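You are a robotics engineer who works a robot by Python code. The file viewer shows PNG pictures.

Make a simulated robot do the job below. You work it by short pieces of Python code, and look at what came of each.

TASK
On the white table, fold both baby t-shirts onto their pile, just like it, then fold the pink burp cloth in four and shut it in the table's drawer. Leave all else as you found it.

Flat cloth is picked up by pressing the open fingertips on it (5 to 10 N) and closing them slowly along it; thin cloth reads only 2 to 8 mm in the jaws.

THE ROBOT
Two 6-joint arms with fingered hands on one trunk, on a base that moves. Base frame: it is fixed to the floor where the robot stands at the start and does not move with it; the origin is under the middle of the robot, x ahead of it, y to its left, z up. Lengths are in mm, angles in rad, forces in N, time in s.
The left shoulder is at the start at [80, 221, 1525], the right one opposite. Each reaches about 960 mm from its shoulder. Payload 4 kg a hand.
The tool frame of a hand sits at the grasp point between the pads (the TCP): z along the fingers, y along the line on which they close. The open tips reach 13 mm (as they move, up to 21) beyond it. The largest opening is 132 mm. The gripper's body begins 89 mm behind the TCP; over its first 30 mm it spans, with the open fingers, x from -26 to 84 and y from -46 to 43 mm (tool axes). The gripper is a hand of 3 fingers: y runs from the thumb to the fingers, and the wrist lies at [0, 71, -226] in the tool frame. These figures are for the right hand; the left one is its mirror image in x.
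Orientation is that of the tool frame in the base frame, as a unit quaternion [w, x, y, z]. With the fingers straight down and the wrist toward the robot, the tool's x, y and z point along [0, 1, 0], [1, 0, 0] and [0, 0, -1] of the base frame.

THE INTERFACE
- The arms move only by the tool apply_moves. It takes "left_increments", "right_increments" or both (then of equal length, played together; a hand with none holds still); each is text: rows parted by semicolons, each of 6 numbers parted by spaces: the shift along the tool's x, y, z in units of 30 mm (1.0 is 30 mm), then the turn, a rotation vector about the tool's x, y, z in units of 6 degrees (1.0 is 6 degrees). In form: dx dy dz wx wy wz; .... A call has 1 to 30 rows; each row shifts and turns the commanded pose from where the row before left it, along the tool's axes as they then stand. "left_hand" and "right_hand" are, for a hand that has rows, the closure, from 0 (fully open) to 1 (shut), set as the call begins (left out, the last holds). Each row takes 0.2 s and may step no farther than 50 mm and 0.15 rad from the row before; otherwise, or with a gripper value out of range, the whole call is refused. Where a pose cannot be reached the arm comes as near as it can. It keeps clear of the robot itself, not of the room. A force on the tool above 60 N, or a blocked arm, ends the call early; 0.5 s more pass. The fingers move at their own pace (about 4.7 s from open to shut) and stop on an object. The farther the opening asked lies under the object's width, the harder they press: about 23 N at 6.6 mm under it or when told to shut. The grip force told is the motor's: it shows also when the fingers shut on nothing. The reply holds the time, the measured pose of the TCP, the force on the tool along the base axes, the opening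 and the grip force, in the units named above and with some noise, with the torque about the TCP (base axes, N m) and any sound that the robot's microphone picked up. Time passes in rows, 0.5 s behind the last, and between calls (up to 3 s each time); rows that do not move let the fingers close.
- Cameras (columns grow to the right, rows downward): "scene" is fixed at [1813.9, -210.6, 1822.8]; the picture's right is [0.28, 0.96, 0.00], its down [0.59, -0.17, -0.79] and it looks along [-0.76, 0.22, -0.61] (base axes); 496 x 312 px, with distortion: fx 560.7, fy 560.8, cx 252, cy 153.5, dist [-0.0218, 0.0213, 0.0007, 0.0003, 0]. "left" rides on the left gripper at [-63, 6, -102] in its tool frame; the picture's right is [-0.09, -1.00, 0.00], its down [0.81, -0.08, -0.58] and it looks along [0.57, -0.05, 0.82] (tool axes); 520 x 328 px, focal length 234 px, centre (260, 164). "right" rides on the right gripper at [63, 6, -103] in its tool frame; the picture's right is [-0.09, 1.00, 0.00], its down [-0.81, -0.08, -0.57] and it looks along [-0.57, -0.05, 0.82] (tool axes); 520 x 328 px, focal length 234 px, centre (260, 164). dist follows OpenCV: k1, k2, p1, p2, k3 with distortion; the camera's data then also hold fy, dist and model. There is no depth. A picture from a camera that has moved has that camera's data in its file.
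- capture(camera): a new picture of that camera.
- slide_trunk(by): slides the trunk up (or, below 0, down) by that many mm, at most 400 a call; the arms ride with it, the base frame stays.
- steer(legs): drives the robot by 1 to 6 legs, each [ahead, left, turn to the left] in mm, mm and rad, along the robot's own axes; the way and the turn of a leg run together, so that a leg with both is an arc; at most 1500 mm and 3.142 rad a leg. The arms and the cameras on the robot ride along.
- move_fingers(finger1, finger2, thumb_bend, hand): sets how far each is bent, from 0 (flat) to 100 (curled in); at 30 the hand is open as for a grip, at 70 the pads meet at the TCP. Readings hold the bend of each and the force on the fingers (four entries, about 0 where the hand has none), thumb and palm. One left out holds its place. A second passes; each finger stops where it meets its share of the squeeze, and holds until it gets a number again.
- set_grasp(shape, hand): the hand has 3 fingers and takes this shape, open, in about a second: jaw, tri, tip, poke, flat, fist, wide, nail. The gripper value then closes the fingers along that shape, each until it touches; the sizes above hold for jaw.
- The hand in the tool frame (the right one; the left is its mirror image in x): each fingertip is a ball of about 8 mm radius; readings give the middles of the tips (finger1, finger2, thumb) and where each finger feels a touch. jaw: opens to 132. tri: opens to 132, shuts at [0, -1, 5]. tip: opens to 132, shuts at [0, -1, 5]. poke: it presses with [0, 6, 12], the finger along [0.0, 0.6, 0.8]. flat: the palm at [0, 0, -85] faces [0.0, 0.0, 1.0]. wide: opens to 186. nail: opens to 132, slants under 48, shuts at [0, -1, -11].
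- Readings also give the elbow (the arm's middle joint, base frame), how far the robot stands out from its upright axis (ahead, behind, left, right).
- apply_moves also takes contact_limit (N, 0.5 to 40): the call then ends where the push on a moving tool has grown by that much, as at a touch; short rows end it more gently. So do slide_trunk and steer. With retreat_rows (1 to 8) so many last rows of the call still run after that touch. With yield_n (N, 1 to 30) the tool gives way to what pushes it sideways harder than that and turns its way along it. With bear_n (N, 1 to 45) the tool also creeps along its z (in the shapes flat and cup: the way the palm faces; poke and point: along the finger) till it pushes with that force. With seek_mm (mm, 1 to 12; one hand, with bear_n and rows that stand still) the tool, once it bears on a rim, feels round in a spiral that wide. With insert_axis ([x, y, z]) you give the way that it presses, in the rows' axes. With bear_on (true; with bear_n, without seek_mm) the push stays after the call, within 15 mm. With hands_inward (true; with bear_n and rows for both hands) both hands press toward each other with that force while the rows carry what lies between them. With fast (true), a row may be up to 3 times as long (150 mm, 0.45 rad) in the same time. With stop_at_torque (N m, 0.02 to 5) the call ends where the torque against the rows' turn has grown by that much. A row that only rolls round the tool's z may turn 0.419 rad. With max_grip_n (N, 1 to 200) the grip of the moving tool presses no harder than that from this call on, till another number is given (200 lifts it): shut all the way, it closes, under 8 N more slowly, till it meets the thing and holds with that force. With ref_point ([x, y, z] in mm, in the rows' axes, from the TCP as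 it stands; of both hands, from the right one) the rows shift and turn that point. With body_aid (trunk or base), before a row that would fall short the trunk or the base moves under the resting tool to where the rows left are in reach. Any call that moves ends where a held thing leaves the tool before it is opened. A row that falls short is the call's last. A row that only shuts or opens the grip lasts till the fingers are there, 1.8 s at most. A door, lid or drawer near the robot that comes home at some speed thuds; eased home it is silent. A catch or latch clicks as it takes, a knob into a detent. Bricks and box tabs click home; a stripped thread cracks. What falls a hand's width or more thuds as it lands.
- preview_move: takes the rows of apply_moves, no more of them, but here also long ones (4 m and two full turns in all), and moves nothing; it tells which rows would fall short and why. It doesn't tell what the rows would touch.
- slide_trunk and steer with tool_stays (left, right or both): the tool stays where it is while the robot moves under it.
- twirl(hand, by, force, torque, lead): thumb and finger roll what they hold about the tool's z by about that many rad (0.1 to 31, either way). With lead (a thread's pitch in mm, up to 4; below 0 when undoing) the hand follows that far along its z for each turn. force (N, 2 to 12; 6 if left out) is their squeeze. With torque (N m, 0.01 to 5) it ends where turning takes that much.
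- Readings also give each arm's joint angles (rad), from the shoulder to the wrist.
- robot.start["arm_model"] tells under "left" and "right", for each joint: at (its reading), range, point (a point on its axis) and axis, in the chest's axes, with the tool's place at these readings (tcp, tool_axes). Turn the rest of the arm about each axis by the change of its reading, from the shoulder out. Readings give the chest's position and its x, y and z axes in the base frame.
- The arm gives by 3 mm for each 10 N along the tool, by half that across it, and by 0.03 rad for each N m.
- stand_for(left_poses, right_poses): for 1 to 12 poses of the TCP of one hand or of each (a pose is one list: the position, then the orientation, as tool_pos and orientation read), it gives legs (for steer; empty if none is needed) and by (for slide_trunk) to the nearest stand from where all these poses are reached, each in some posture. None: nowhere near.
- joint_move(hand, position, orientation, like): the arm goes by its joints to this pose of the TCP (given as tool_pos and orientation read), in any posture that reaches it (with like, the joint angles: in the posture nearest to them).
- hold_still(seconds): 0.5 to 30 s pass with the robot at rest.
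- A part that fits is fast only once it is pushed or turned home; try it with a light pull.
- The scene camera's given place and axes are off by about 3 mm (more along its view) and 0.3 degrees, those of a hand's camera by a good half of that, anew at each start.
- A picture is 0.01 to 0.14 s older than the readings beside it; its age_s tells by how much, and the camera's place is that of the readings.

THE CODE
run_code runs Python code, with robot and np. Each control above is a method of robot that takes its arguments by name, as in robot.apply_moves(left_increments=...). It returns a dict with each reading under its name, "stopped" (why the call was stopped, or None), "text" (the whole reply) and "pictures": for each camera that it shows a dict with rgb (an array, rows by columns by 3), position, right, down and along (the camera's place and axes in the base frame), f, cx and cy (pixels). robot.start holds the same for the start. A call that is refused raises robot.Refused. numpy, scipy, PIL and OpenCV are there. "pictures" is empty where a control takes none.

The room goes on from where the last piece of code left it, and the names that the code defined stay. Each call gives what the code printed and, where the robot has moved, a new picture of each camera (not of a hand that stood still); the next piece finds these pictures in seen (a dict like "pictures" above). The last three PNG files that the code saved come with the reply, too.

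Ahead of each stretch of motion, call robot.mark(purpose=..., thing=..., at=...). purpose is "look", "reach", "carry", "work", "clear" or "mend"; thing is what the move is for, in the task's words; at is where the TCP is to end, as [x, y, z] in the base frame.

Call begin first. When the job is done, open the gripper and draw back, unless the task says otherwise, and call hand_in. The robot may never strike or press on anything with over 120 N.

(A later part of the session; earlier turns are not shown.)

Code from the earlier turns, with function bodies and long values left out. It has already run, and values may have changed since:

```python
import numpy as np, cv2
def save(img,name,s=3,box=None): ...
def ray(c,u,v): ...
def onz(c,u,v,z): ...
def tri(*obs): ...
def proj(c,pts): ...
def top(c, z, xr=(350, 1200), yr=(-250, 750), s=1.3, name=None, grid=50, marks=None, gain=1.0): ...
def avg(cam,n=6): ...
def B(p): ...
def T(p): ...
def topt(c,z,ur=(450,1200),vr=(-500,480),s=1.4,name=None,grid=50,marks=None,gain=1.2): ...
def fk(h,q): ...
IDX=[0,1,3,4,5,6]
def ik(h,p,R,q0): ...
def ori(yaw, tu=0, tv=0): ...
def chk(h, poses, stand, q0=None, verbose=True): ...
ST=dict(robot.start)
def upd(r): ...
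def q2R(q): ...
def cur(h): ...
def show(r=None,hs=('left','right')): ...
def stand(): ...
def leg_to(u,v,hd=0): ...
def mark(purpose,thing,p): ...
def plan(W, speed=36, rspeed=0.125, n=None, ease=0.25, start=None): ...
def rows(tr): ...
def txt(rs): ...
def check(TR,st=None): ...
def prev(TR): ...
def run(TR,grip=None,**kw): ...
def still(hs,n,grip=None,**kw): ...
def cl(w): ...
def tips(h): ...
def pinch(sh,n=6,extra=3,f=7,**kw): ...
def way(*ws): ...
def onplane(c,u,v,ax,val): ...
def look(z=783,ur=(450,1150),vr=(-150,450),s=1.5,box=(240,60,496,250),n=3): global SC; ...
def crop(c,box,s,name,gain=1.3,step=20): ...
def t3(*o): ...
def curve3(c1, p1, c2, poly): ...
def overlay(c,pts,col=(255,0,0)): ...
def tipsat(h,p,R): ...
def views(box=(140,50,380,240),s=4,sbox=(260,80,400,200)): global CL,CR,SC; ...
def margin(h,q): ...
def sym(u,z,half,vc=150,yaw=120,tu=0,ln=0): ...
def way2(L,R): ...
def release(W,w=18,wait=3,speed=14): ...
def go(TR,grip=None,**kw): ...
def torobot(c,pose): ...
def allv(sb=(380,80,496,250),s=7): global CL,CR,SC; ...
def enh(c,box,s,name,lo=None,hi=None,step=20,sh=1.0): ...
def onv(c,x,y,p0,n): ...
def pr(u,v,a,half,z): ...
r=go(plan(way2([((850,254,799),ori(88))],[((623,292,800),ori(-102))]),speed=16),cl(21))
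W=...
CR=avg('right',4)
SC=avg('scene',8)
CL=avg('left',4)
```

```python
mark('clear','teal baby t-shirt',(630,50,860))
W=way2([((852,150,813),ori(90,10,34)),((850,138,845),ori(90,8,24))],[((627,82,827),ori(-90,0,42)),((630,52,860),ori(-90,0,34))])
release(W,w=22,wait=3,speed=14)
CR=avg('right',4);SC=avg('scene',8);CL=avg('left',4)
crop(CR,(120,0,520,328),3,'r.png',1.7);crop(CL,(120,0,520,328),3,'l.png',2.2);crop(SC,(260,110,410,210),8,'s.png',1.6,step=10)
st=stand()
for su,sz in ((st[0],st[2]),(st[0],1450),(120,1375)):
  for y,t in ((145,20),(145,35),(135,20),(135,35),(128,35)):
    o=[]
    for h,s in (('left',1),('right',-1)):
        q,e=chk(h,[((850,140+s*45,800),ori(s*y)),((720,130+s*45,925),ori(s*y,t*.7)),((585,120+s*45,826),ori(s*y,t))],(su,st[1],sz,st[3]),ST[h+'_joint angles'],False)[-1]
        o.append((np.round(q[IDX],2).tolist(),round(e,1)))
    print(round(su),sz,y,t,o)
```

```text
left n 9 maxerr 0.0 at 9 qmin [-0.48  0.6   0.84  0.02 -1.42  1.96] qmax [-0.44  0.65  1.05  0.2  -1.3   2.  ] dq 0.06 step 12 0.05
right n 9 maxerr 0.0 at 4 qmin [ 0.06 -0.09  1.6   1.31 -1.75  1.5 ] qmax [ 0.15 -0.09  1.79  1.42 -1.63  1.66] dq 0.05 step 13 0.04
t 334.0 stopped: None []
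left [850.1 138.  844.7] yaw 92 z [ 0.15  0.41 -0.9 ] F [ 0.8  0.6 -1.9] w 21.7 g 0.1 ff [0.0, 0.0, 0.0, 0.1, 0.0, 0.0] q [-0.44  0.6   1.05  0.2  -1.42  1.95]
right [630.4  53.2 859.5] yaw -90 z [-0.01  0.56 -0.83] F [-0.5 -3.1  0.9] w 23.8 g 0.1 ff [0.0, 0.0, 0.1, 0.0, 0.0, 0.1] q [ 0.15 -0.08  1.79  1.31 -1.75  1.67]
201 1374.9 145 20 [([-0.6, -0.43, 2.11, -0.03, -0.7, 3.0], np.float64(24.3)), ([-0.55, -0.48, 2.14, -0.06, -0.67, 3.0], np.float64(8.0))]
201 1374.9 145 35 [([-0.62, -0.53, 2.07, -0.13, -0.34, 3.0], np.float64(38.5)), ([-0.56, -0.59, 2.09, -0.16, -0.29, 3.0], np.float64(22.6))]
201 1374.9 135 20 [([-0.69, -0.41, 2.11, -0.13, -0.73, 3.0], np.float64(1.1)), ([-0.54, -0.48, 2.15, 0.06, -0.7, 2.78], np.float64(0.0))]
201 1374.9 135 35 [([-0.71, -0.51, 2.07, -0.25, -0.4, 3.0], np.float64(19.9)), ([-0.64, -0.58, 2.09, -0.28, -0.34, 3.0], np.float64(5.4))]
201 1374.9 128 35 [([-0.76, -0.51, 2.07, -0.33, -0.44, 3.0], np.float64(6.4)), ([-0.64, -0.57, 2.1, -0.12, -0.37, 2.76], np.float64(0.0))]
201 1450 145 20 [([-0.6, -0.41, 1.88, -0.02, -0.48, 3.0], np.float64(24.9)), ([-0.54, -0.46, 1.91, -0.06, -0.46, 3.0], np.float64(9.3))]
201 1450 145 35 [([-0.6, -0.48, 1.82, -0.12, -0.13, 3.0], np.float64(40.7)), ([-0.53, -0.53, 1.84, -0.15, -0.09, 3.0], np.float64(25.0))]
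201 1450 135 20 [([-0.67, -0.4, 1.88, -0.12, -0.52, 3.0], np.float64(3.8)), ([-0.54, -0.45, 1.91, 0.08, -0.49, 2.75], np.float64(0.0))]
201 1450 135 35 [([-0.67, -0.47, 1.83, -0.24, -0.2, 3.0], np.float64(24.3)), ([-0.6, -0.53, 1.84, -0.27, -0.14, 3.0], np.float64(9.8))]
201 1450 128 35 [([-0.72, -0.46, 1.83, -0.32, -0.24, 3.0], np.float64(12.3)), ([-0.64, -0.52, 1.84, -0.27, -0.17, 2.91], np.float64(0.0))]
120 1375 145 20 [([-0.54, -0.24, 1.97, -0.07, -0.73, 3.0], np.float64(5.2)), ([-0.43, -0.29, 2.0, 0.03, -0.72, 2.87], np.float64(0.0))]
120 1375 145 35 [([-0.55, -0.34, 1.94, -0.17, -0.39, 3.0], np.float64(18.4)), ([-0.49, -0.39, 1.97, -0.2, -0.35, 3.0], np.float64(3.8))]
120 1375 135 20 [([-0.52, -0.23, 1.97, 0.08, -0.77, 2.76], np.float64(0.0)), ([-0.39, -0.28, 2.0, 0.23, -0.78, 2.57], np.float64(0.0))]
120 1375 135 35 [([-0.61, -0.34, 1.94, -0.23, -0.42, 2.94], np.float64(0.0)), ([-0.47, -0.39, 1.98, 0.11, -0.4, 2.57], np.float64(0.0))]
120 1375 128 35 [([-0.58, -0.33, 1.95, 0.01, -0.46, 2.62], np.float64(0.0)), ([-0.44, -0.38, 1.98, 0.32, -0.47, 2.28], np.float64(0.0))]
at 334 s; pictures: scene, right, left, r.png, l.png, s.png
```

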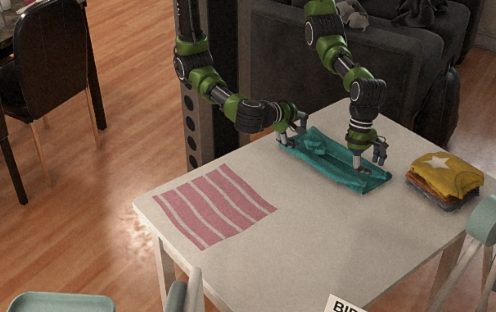

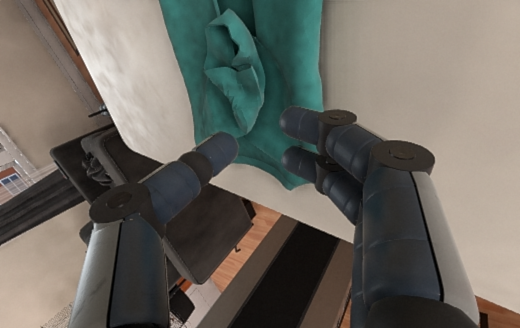

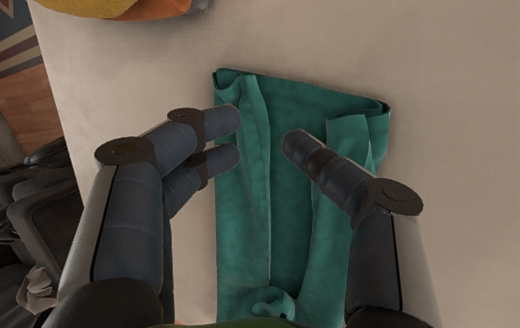

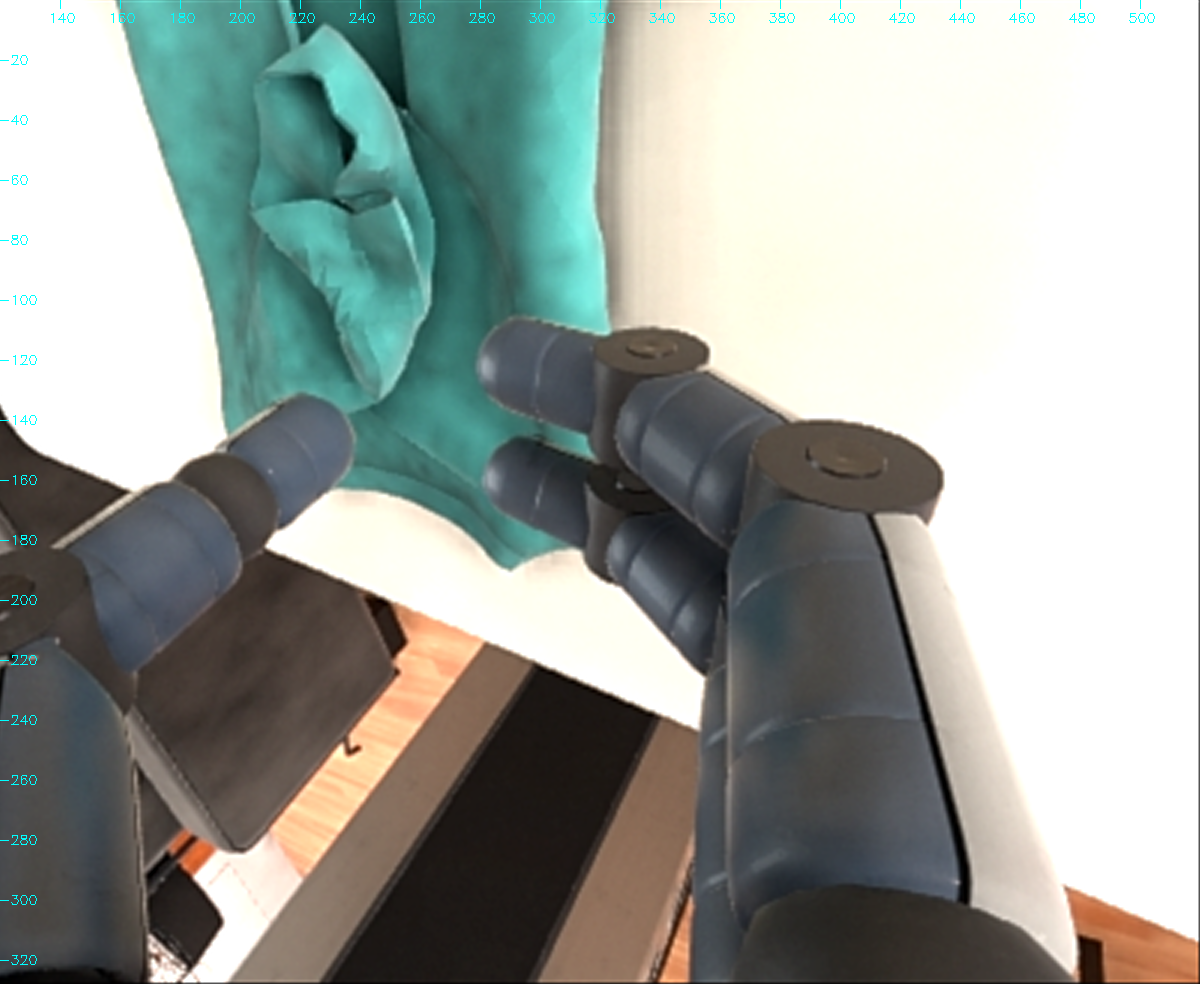

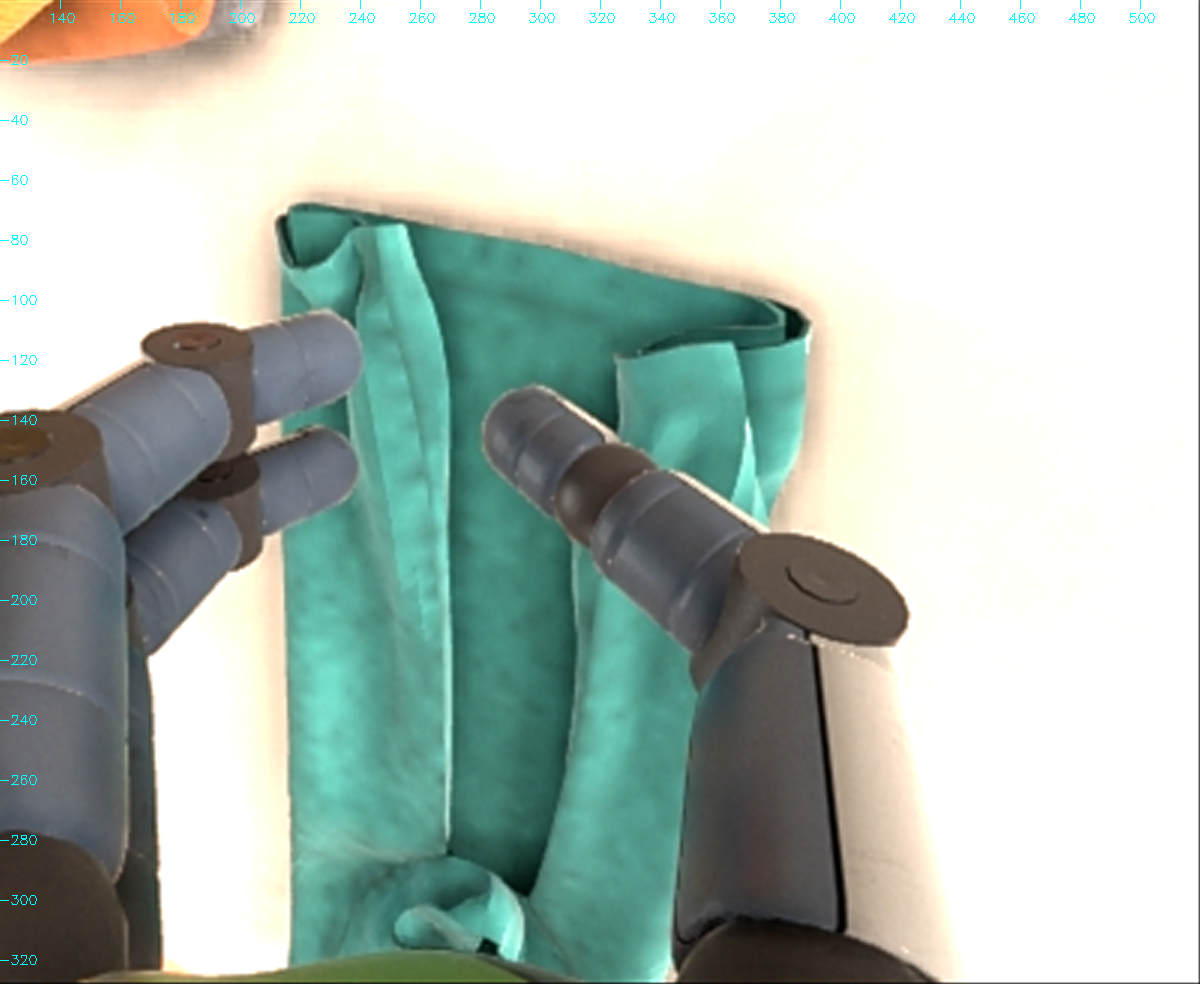

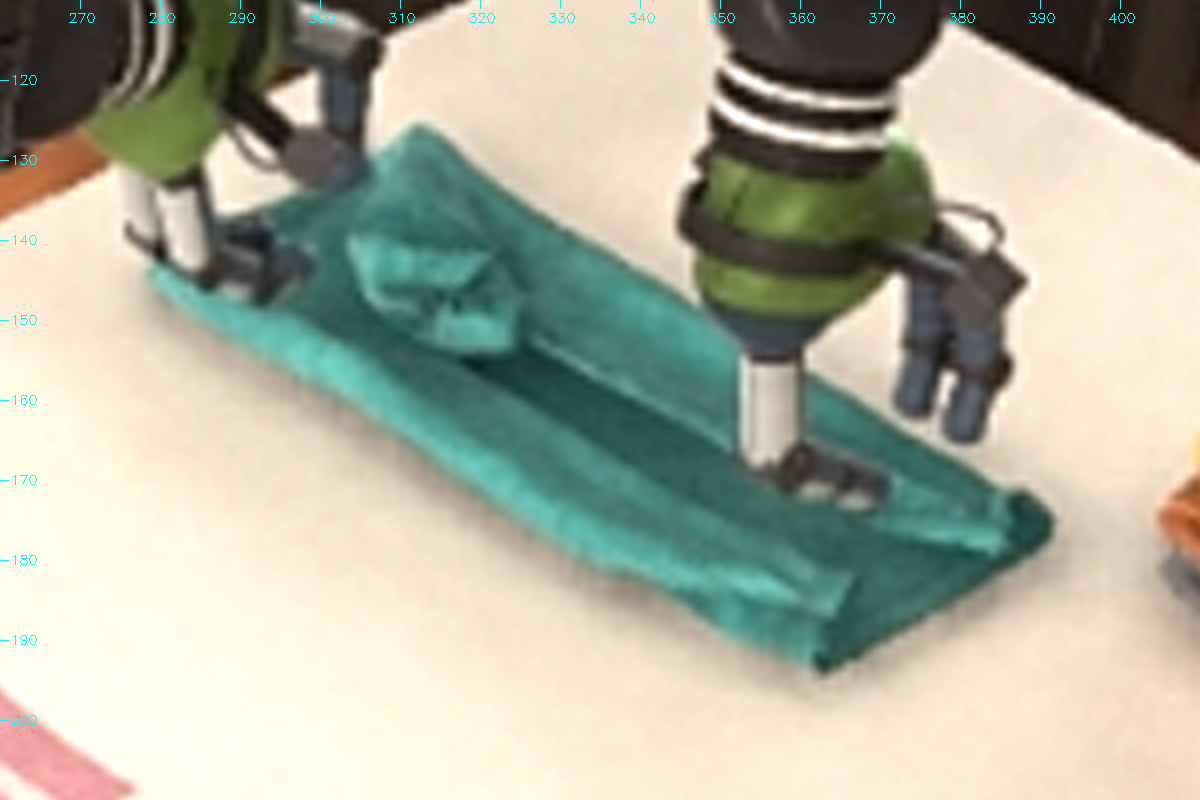

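```python
CR=avg('right',10);SC=avg('scene',12);CL=avg('left',6)
print('tip',t3((CR,204,70),(SC,321,141)),'b',t3((CR,250,65),(SC,317,145)),'near',t3((CR,246,133),(SC,304,139.5)),'far',t3((CR,228,9),(SC,323,153)),t3((CR,228,9),(CL,285,290)))
print('low corner',t3((CR,207,27),(CL,252,303)),t3((CR,207,27),(SC,324,148)))
crop(CR,(185,0,285,150),8,'r.png',1.9,step=10);crop(SC,(295,125,335,162),24,'s.png',1.8,step=5);crop(CL,(235,270,315,328),12,'l.png',2.5,step=10)
```

```text
tip (array([654., 128., 816.]), [0.8, 0.8]) b (array([658.,  99., 811.]), [7.2, 7.2]) near (array([589., 121., 788.]), [1.0, 1.0]) far (array([689., 106., 804.]), [2.4, 2.4]) (array([689., 114., 795.]), [2.2, 2.2])
low corner (array([678., 134., 808.]), [5.5, 5.5]) (array([681., 117., 814.]), [2.9, 2.9])
at 334 s; pictures: r.png, s.png, l.png
```

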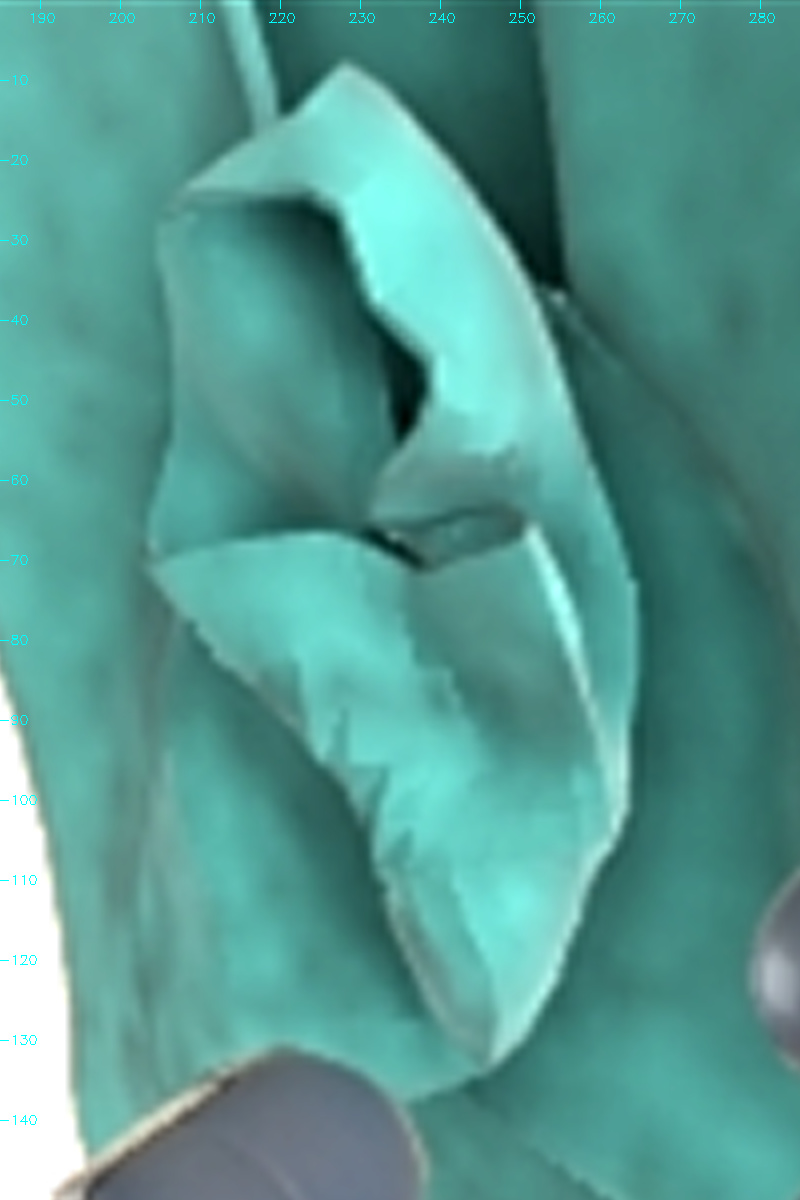

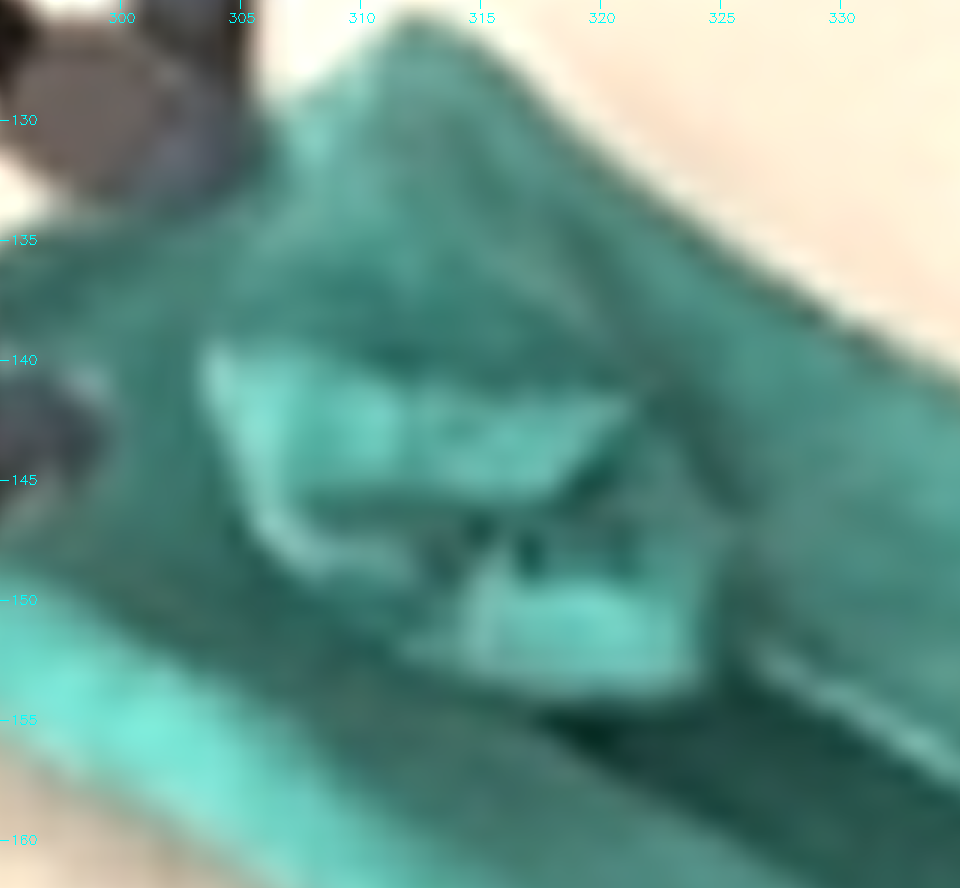

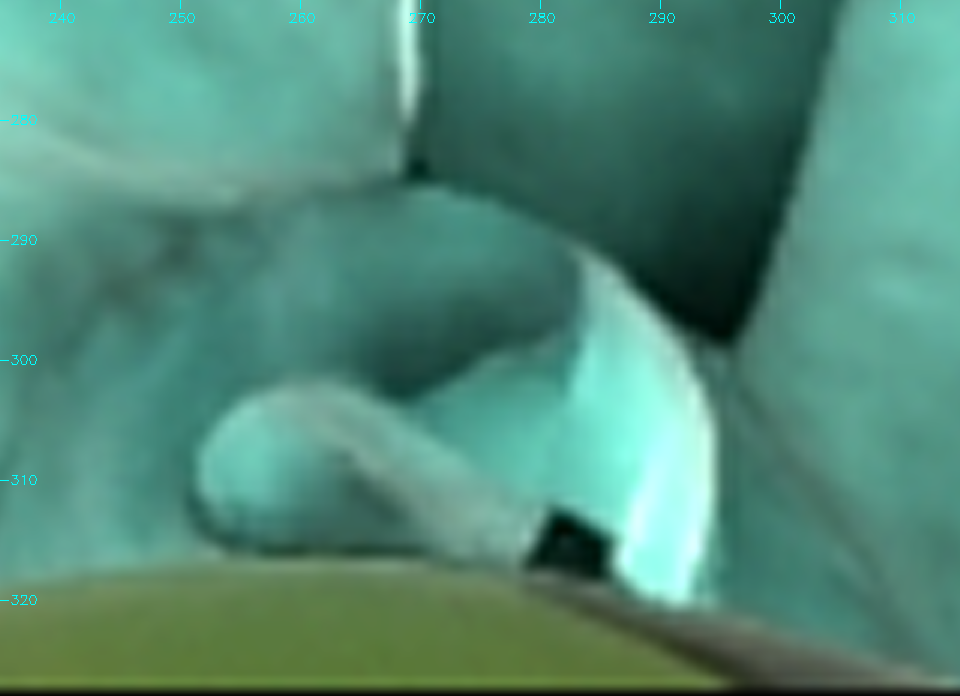

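```python
mark('mend','teal baby t-shirt: turned-back left cuff',(641,119,816))
R0=ori(-90,0,-6)
W=way2([((856,170,858),ori(112,4,10)),((862,190,850),ori(132)),((864,192,842),ori(142))],[((638,100,862),ori(-90,0,12)),((641,119,845),ori(-90,0,-3)),((641,119,816),R0)])
r=go(plan(W,speed=22),{'left':cl(32),'right':cl(28)})
if r is not None:
    CR=avg('right',3);crop(CR,(160,40,380,220),5,'r0.png',1.8)
    p,R=cur('right');d=R0@np.array([0,7,0])
    run({'right':[(p,R)]+[(p+d*min(1,i/6),R) for i in range(1,9)]},1.0)
    go(plan({'right':[((634,116,842),ori(-90,0,0)),((628,118,872),ori(-90,0,10))]},speed=14))
    CR=avg('right',4);SC=avg('scene',8)
    crop(CR,(140,20,400,240),4.6,'r.png',1.8);crop(SC,(270,105,350,170),14,'s.png',1.7,step=5)
```

```text
left n 11 maxerr 0.0 at 8 qmin [-0.44  0.44  1.06  0.2  -1.41  1.95] qmax [-0.22  0.59  1.29  0.41 -1.09  2.66] dq 0.10 step 9 0.12
right n 11 maxerr 0.0 at 0 qmin [-0.41 -0.08  1.78  0.54 -1.75  1.67] qmax [ 0.15  0.02  1.92  1.31 -1.56  2.06] dq 0.11 step 14 0.10
t 336.8 stopped: None []
left [864.  192.9 842.1] yaw 142 z [-0. -0. -1.] F [-0.6 -1.3 -1.2] w 31.5 g 0.1 ff [0.0, 0.0, 0.1, 0.1, 0.0, 0.1] q [-0.24  0.45  1.28  0.3  -1.1   2.66]
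right [641.1 119.2 816.3] yaw -90 z [ 0.   -0.1  -0.99] F [0.6 0.4 0.4] w 29.0 g 0.1 ff [0.0, 0.0, 0.1, 0.1, 0.0, 0.1] q [-0.4   0.02  1.8   0.54 -1.56  2.04]
t 339.0 stopped: None []
right [641.1 112.4 817. ] yaw -90 z [ 0.   -0.1  -0.99] F [ 0.5  0.9 -0.2] w 0.0 g 23.0 ff [0.1, 0.0, 0.0, 0.1, 0.0, 0.1] q [-0.39  0.02  1.81  0.54 -1.57  2.03]
right n 6 maxerr 0.0 at 0 qmin [-0.39 -0.05  1.8   0.54 -1.61  2.  ] qmax [-0.26  0.01  1.97  0.84 -1.57  2.03] dq 0.07 step 11 0.06
t 341.0 stopped: None []
right [628.4 117.8 871.7] yaw -90 z [-0.    0.17 -0.99] F [-0.1 -0.8 -0.3] w 0.0 g 22.8 ff [0.0, 0.0, 0.0, 0.1, 0.0, 0.0] q [-0.26 -0.04  1.97  0.83 -1.61  2.  ]
at 341 s; pictures: scene, right, left, r0.png, r.png, s.png
```

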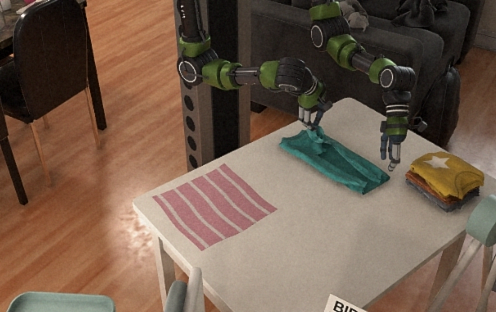

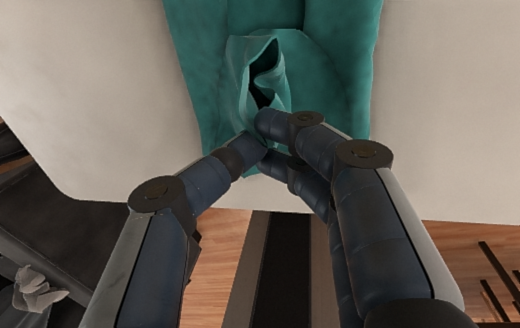

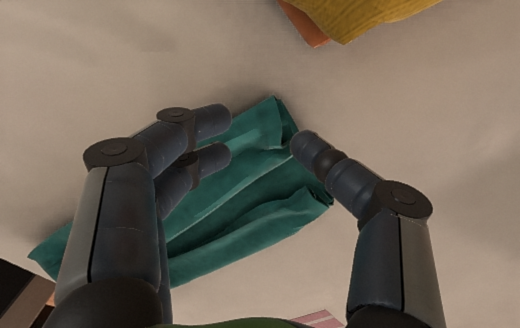

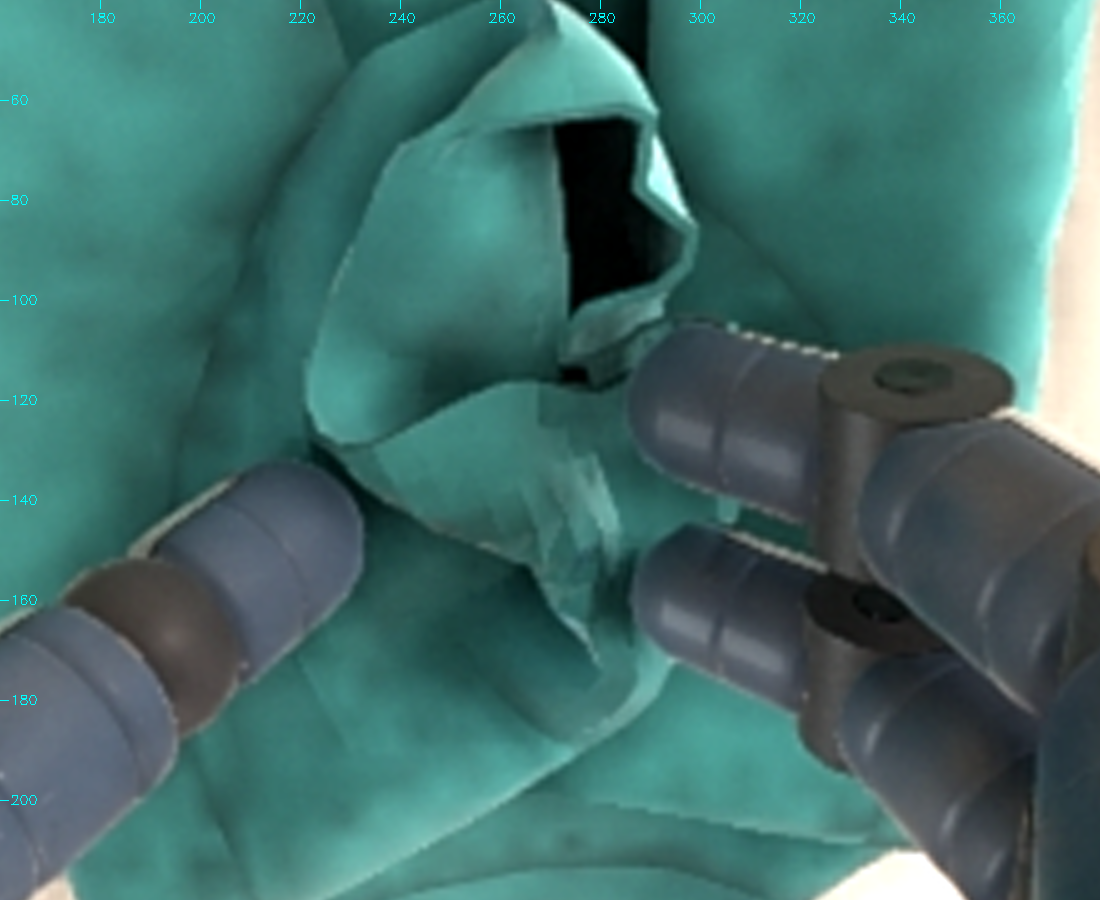

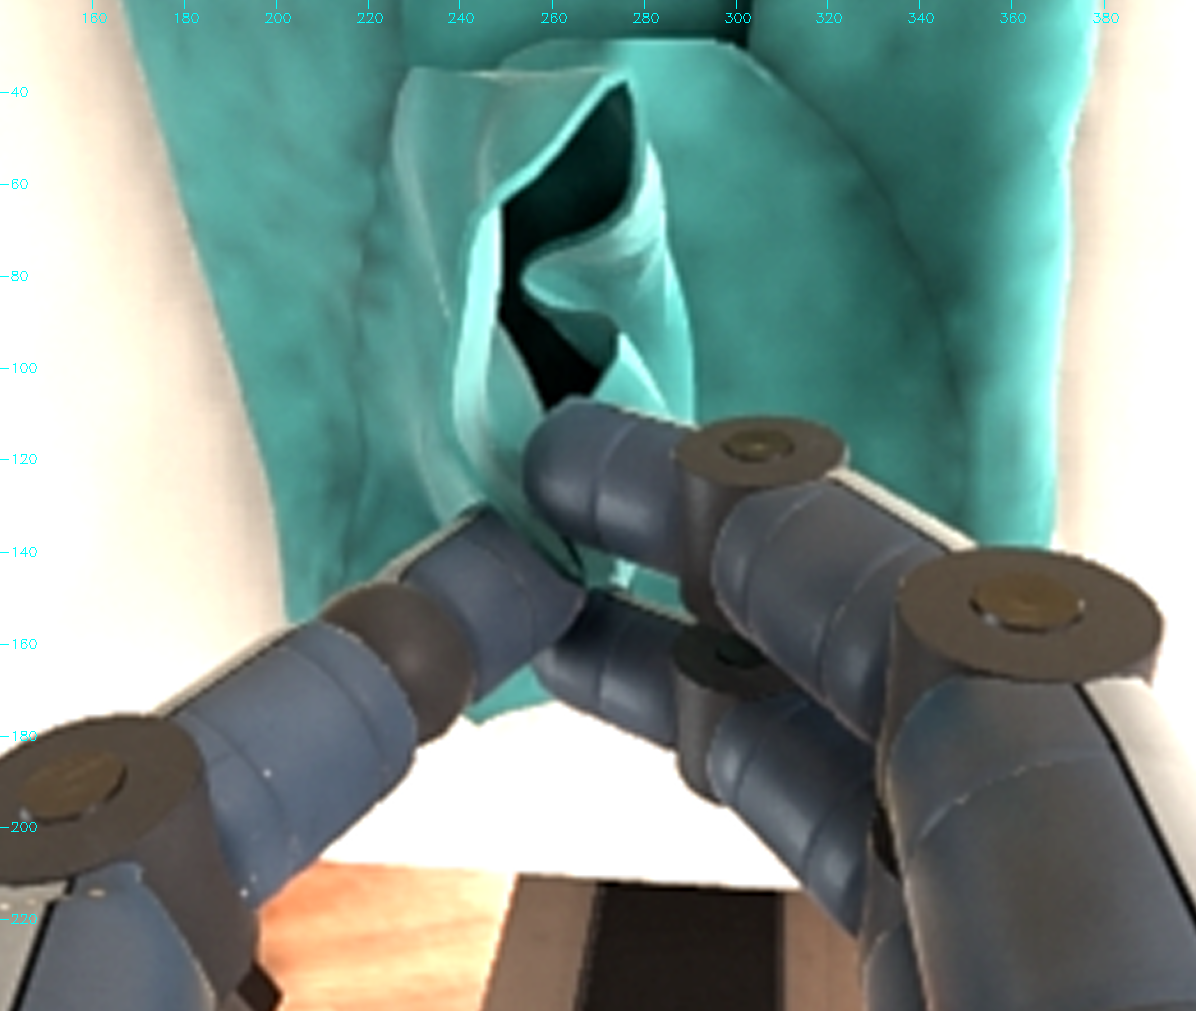

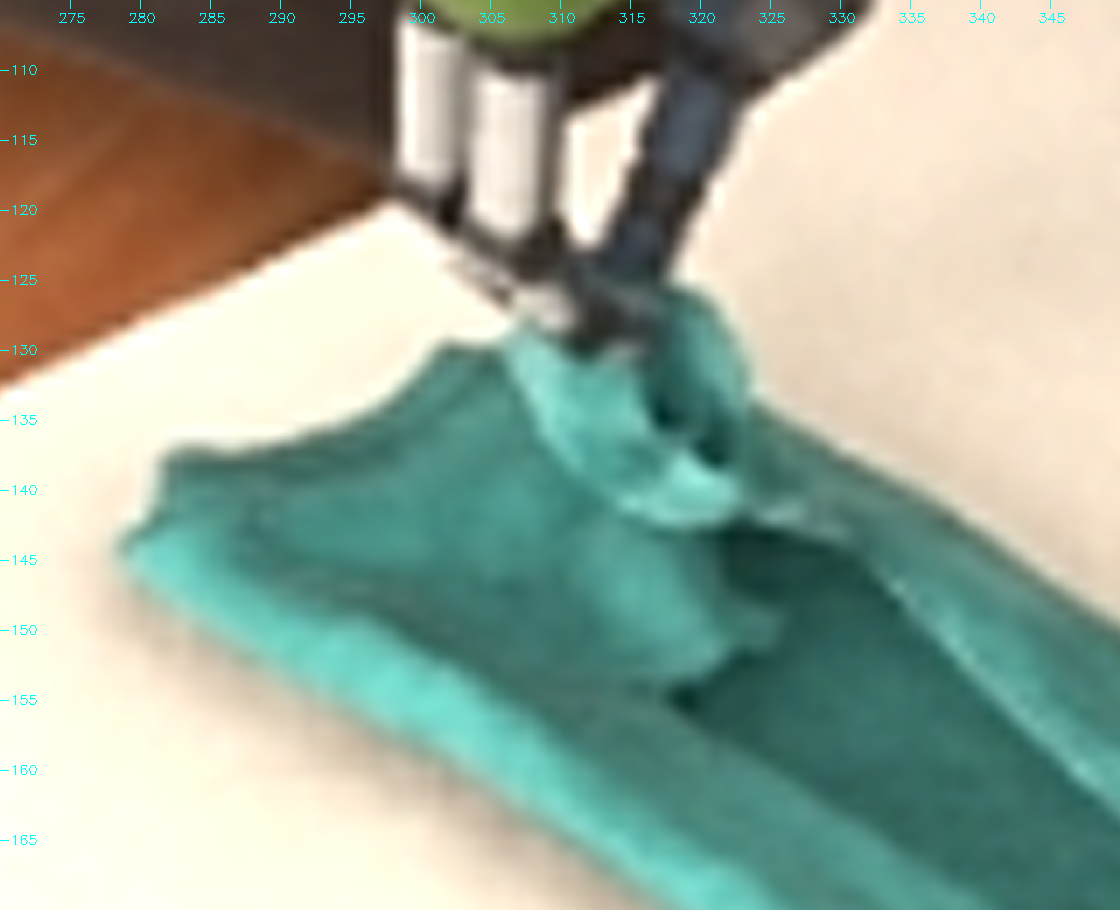

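```python
go(plan({'right':[((628,95,852),ori(-90,0,28)),((628,84,823),ori(-90,0,42))]},speed=14))
CR=avg('right',3);crop(CR,(140,0,400,240),4.6,'r0.png',1.8)
mark('clear','teal baby t-shirt',(634,36,862))
release({'right':[((628,64,826),ori(-90,0,42)),((634,36,862),ori(-90,0,32))]},w=22,wait=3,speed=14)
CR=avg('right',6);SC=avg('scene',8)
crop(CR,(120,0,400,240),4.4,'r.png',1.8);crop(SC,(260,110,410,210),8,'s.png',1.6,step=10)
```

```text
right n 6 maxerr 0.0 at 2 qmin [-0.26 -0.1   1.6   0.83 -1.68  1.51] qmax [ 0.11 -0.04  1.97  1.42 -1.6   2.01] dq 0.14 step 14 0.12
t 342.9 stopped: None []
right [628.2  84.  823.3] yaw -90 z [-0.    0.67 -0.74] F [-0.5 -3.4  1.8] w 0.0 g 23.0 ff [0.0, 0.0, 0.0, 0.1, 0.0, 0.1] q [ 0.11 -0.08  1.61  1.42 -1.68  1.51]
right n 9 maxerr 0.0 at 0 qmin [ 0.11 -0.08  1.6   1.28 -1.79  1.5 ] qmax [ 0.18 -0.07  1.8   1.42 -1.68  1.67] dq 0.06 step 15 0.05
t 346.0 stopped: None []
right [633.8  35.7 862. ] yaw -90 z [-0.    0.53 -0.85] F [-0.4 -2.8  0.6] w 23.1 g 0.0 ff [0.0, 0.0, 0.0, 0.0, 0.0, 0.0] q [ 0.18 -0.07  1.8   1.28 -1.79  1.67]
at 346 s; pictures: scene, right, r0.png, r.png, s.png
```

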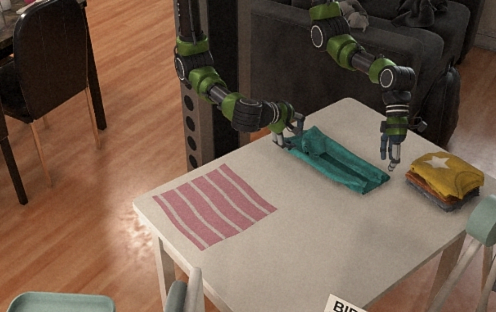

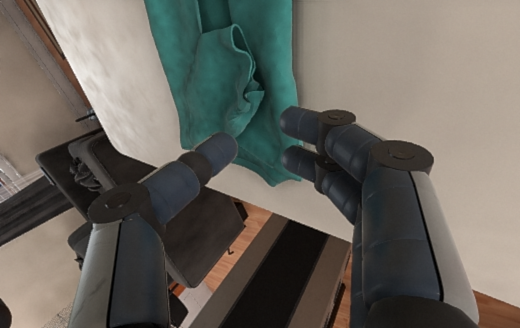

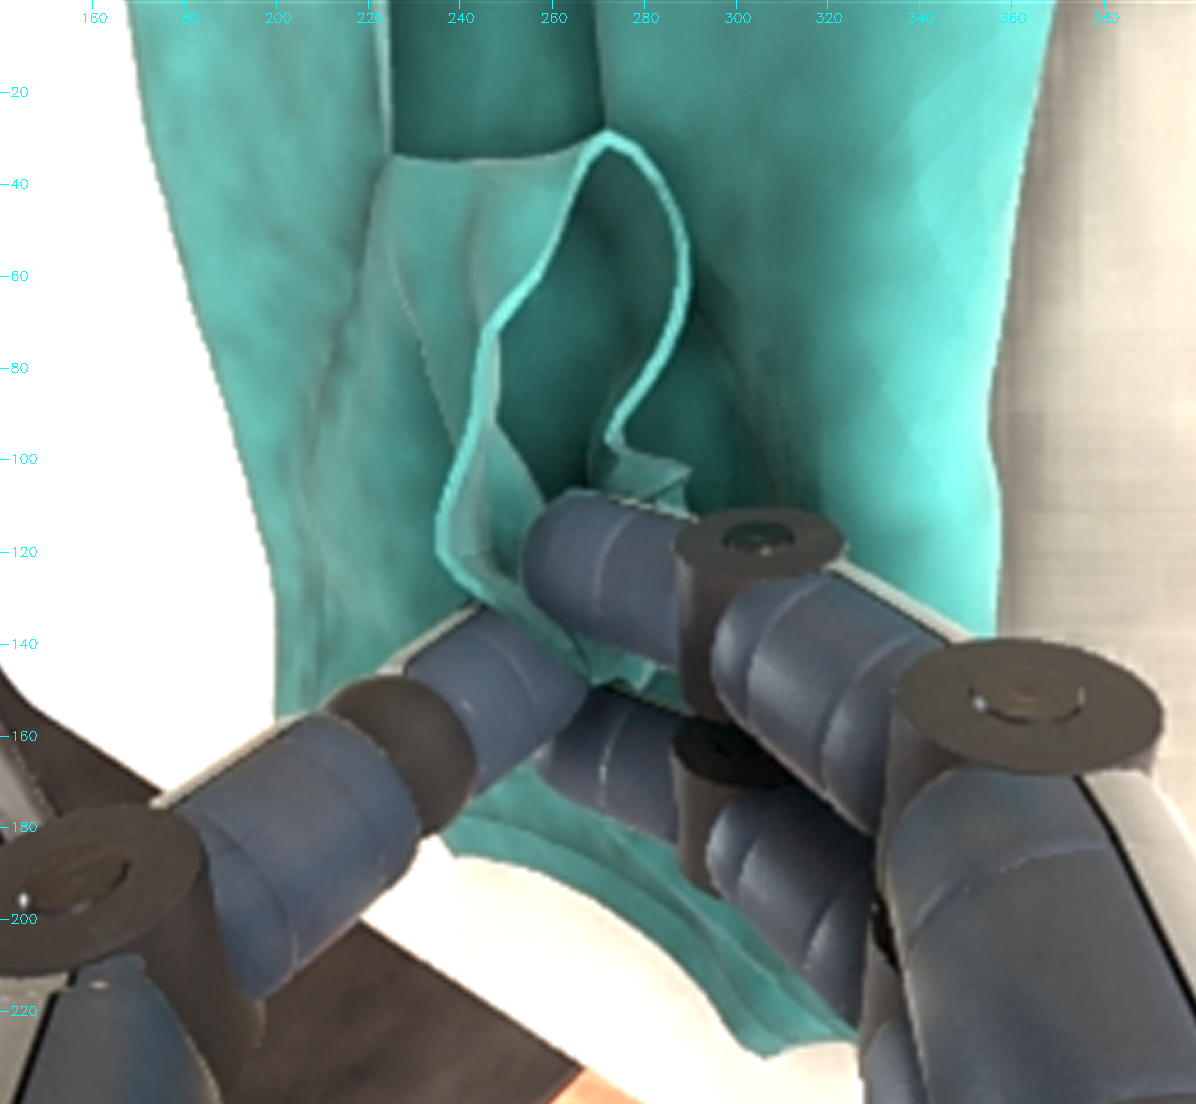

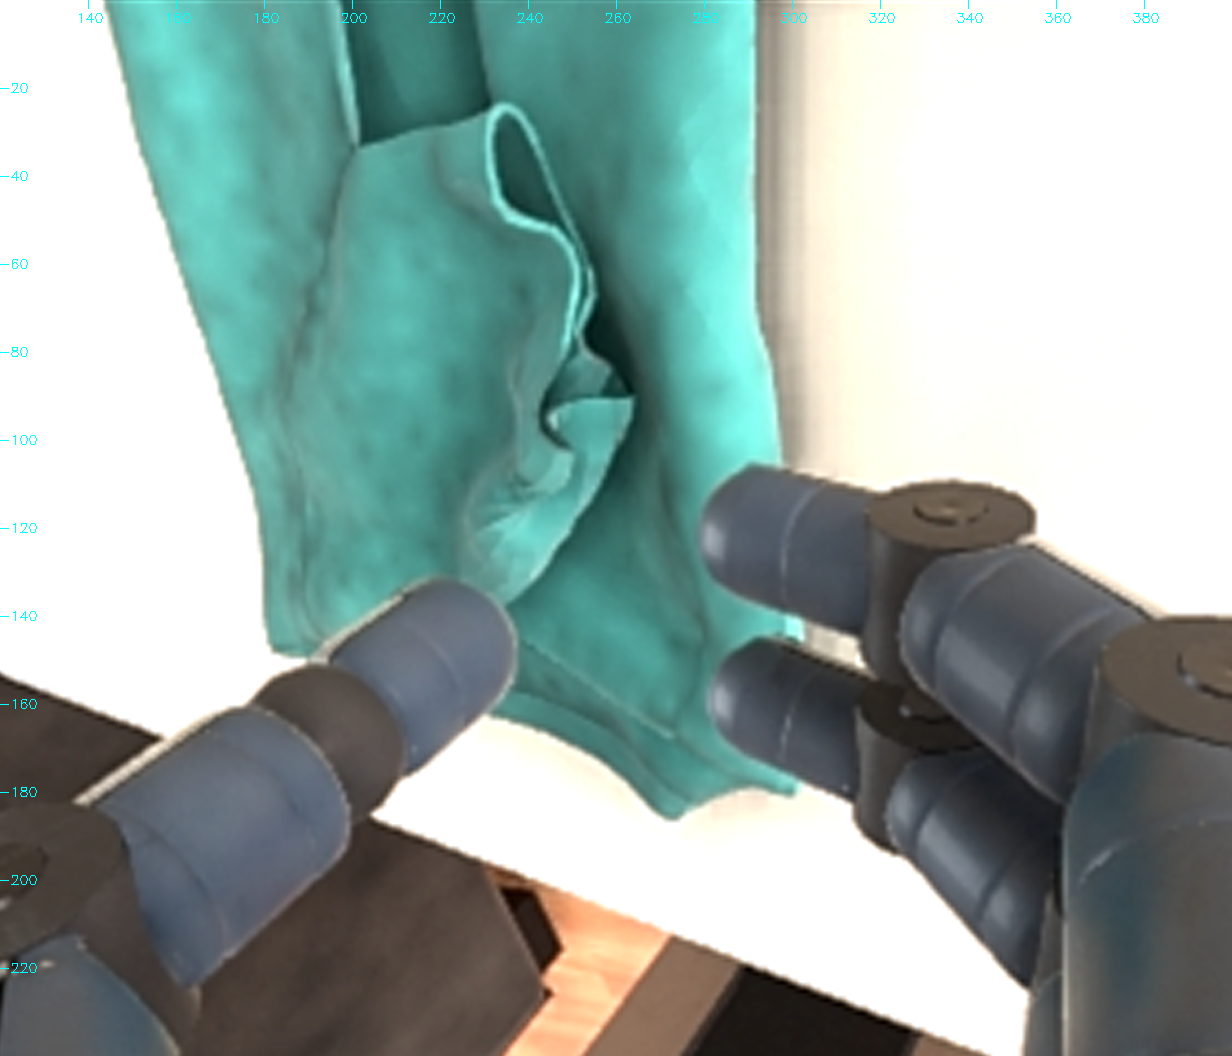

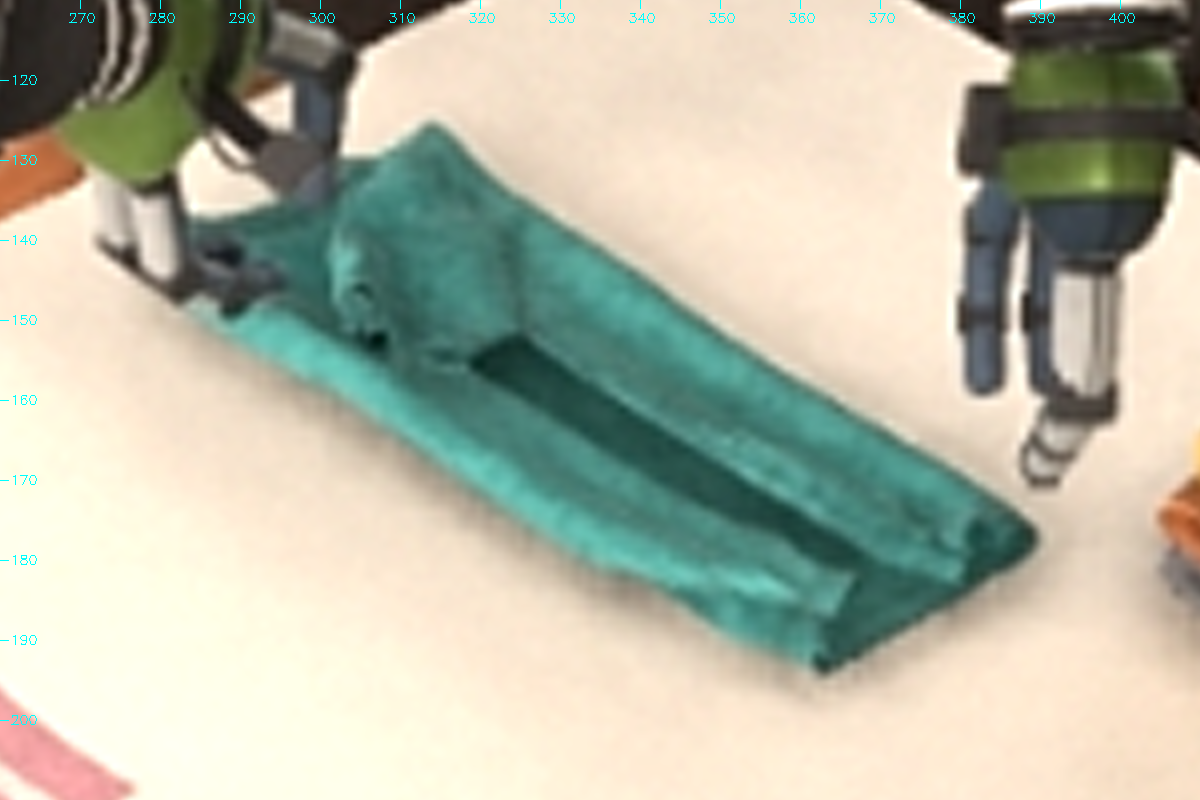

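```python
mark('reach','teal baby t-shirt: hem corners',(862,87,840))
W=way2([((864,190,842),ori(142)),((864,186,841),ori(142)),((864,184,840),ori(142))],[((700,35,878),ori(-108,0,18)),((810,65,868),ori(-130,0,4)),((862,87,840),ori(-142))])
r=go(plan(W,speed=34),{'right':cl(32)})
CL=avg('left',6);CR=avg('right',6);SC=avg('scene',6)
topt(CR,790,(790,920),(40,240),5.5,'r.png',grid=10,gain=1.7);topt(CL,790,(790,920),(40,240),5.5,'l.png',grid=10,gain=2.3);topt(SC,792,(500,900),(0,260),2.8,'top.png',grid=20,gain=1.6)
print(np.round(tips('left')),np.round(tips('right')))
```

```text
left n 11 maxerr 0.0 at 9 qmin [-0.25  0.44  1.27  0.3  -1.1   2.67] qmax [-0.23  0.44  1.28  0.3  -1.08  2.68] dq 0.00 step 1 0.00
right n 11 maxerr 0.0 at 9 qmin [-0.24 -0.07  1.28  0.31 -1.79  1.67] qmax [ 0.18  0.43  1.85  1.28 -1.09  2.66] dq 0.13 step 33 0.12
t 349.5 stopped: None []
left [863.5 184.4 840. ] yaw 142 z [ 0.   -0.01 -1.  ] F [ 0.4 -0.6 -0.1] w 31.5 g 0.1 ff [0.0, 0.1, 0.1, 0.0, 0.1, 0.0] q [-0.25  0.44  1.28  0.3  -1.08  2.68]
right [862.1  85.8 840.1] yaw -142 z [ 0.  0. -1.] F [ 0.4 -0.2  0. ] w 31.8 g 0.0 ff [0.0, 0.0, 0.1, 0.0, 0.0, 0.1] q [-0.23  0.43  1.3   0.31 -1.09  2.66]
[[853. 209. 836.]
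 [838. 190. 835.]
 [883. 169. 836.]] [[851.  62. 836.]
 [835.  80. 835.]
 [882. 102. 836.]]
at 350 s; pictures: scene, right, left, r.png, l.png, top.png
```

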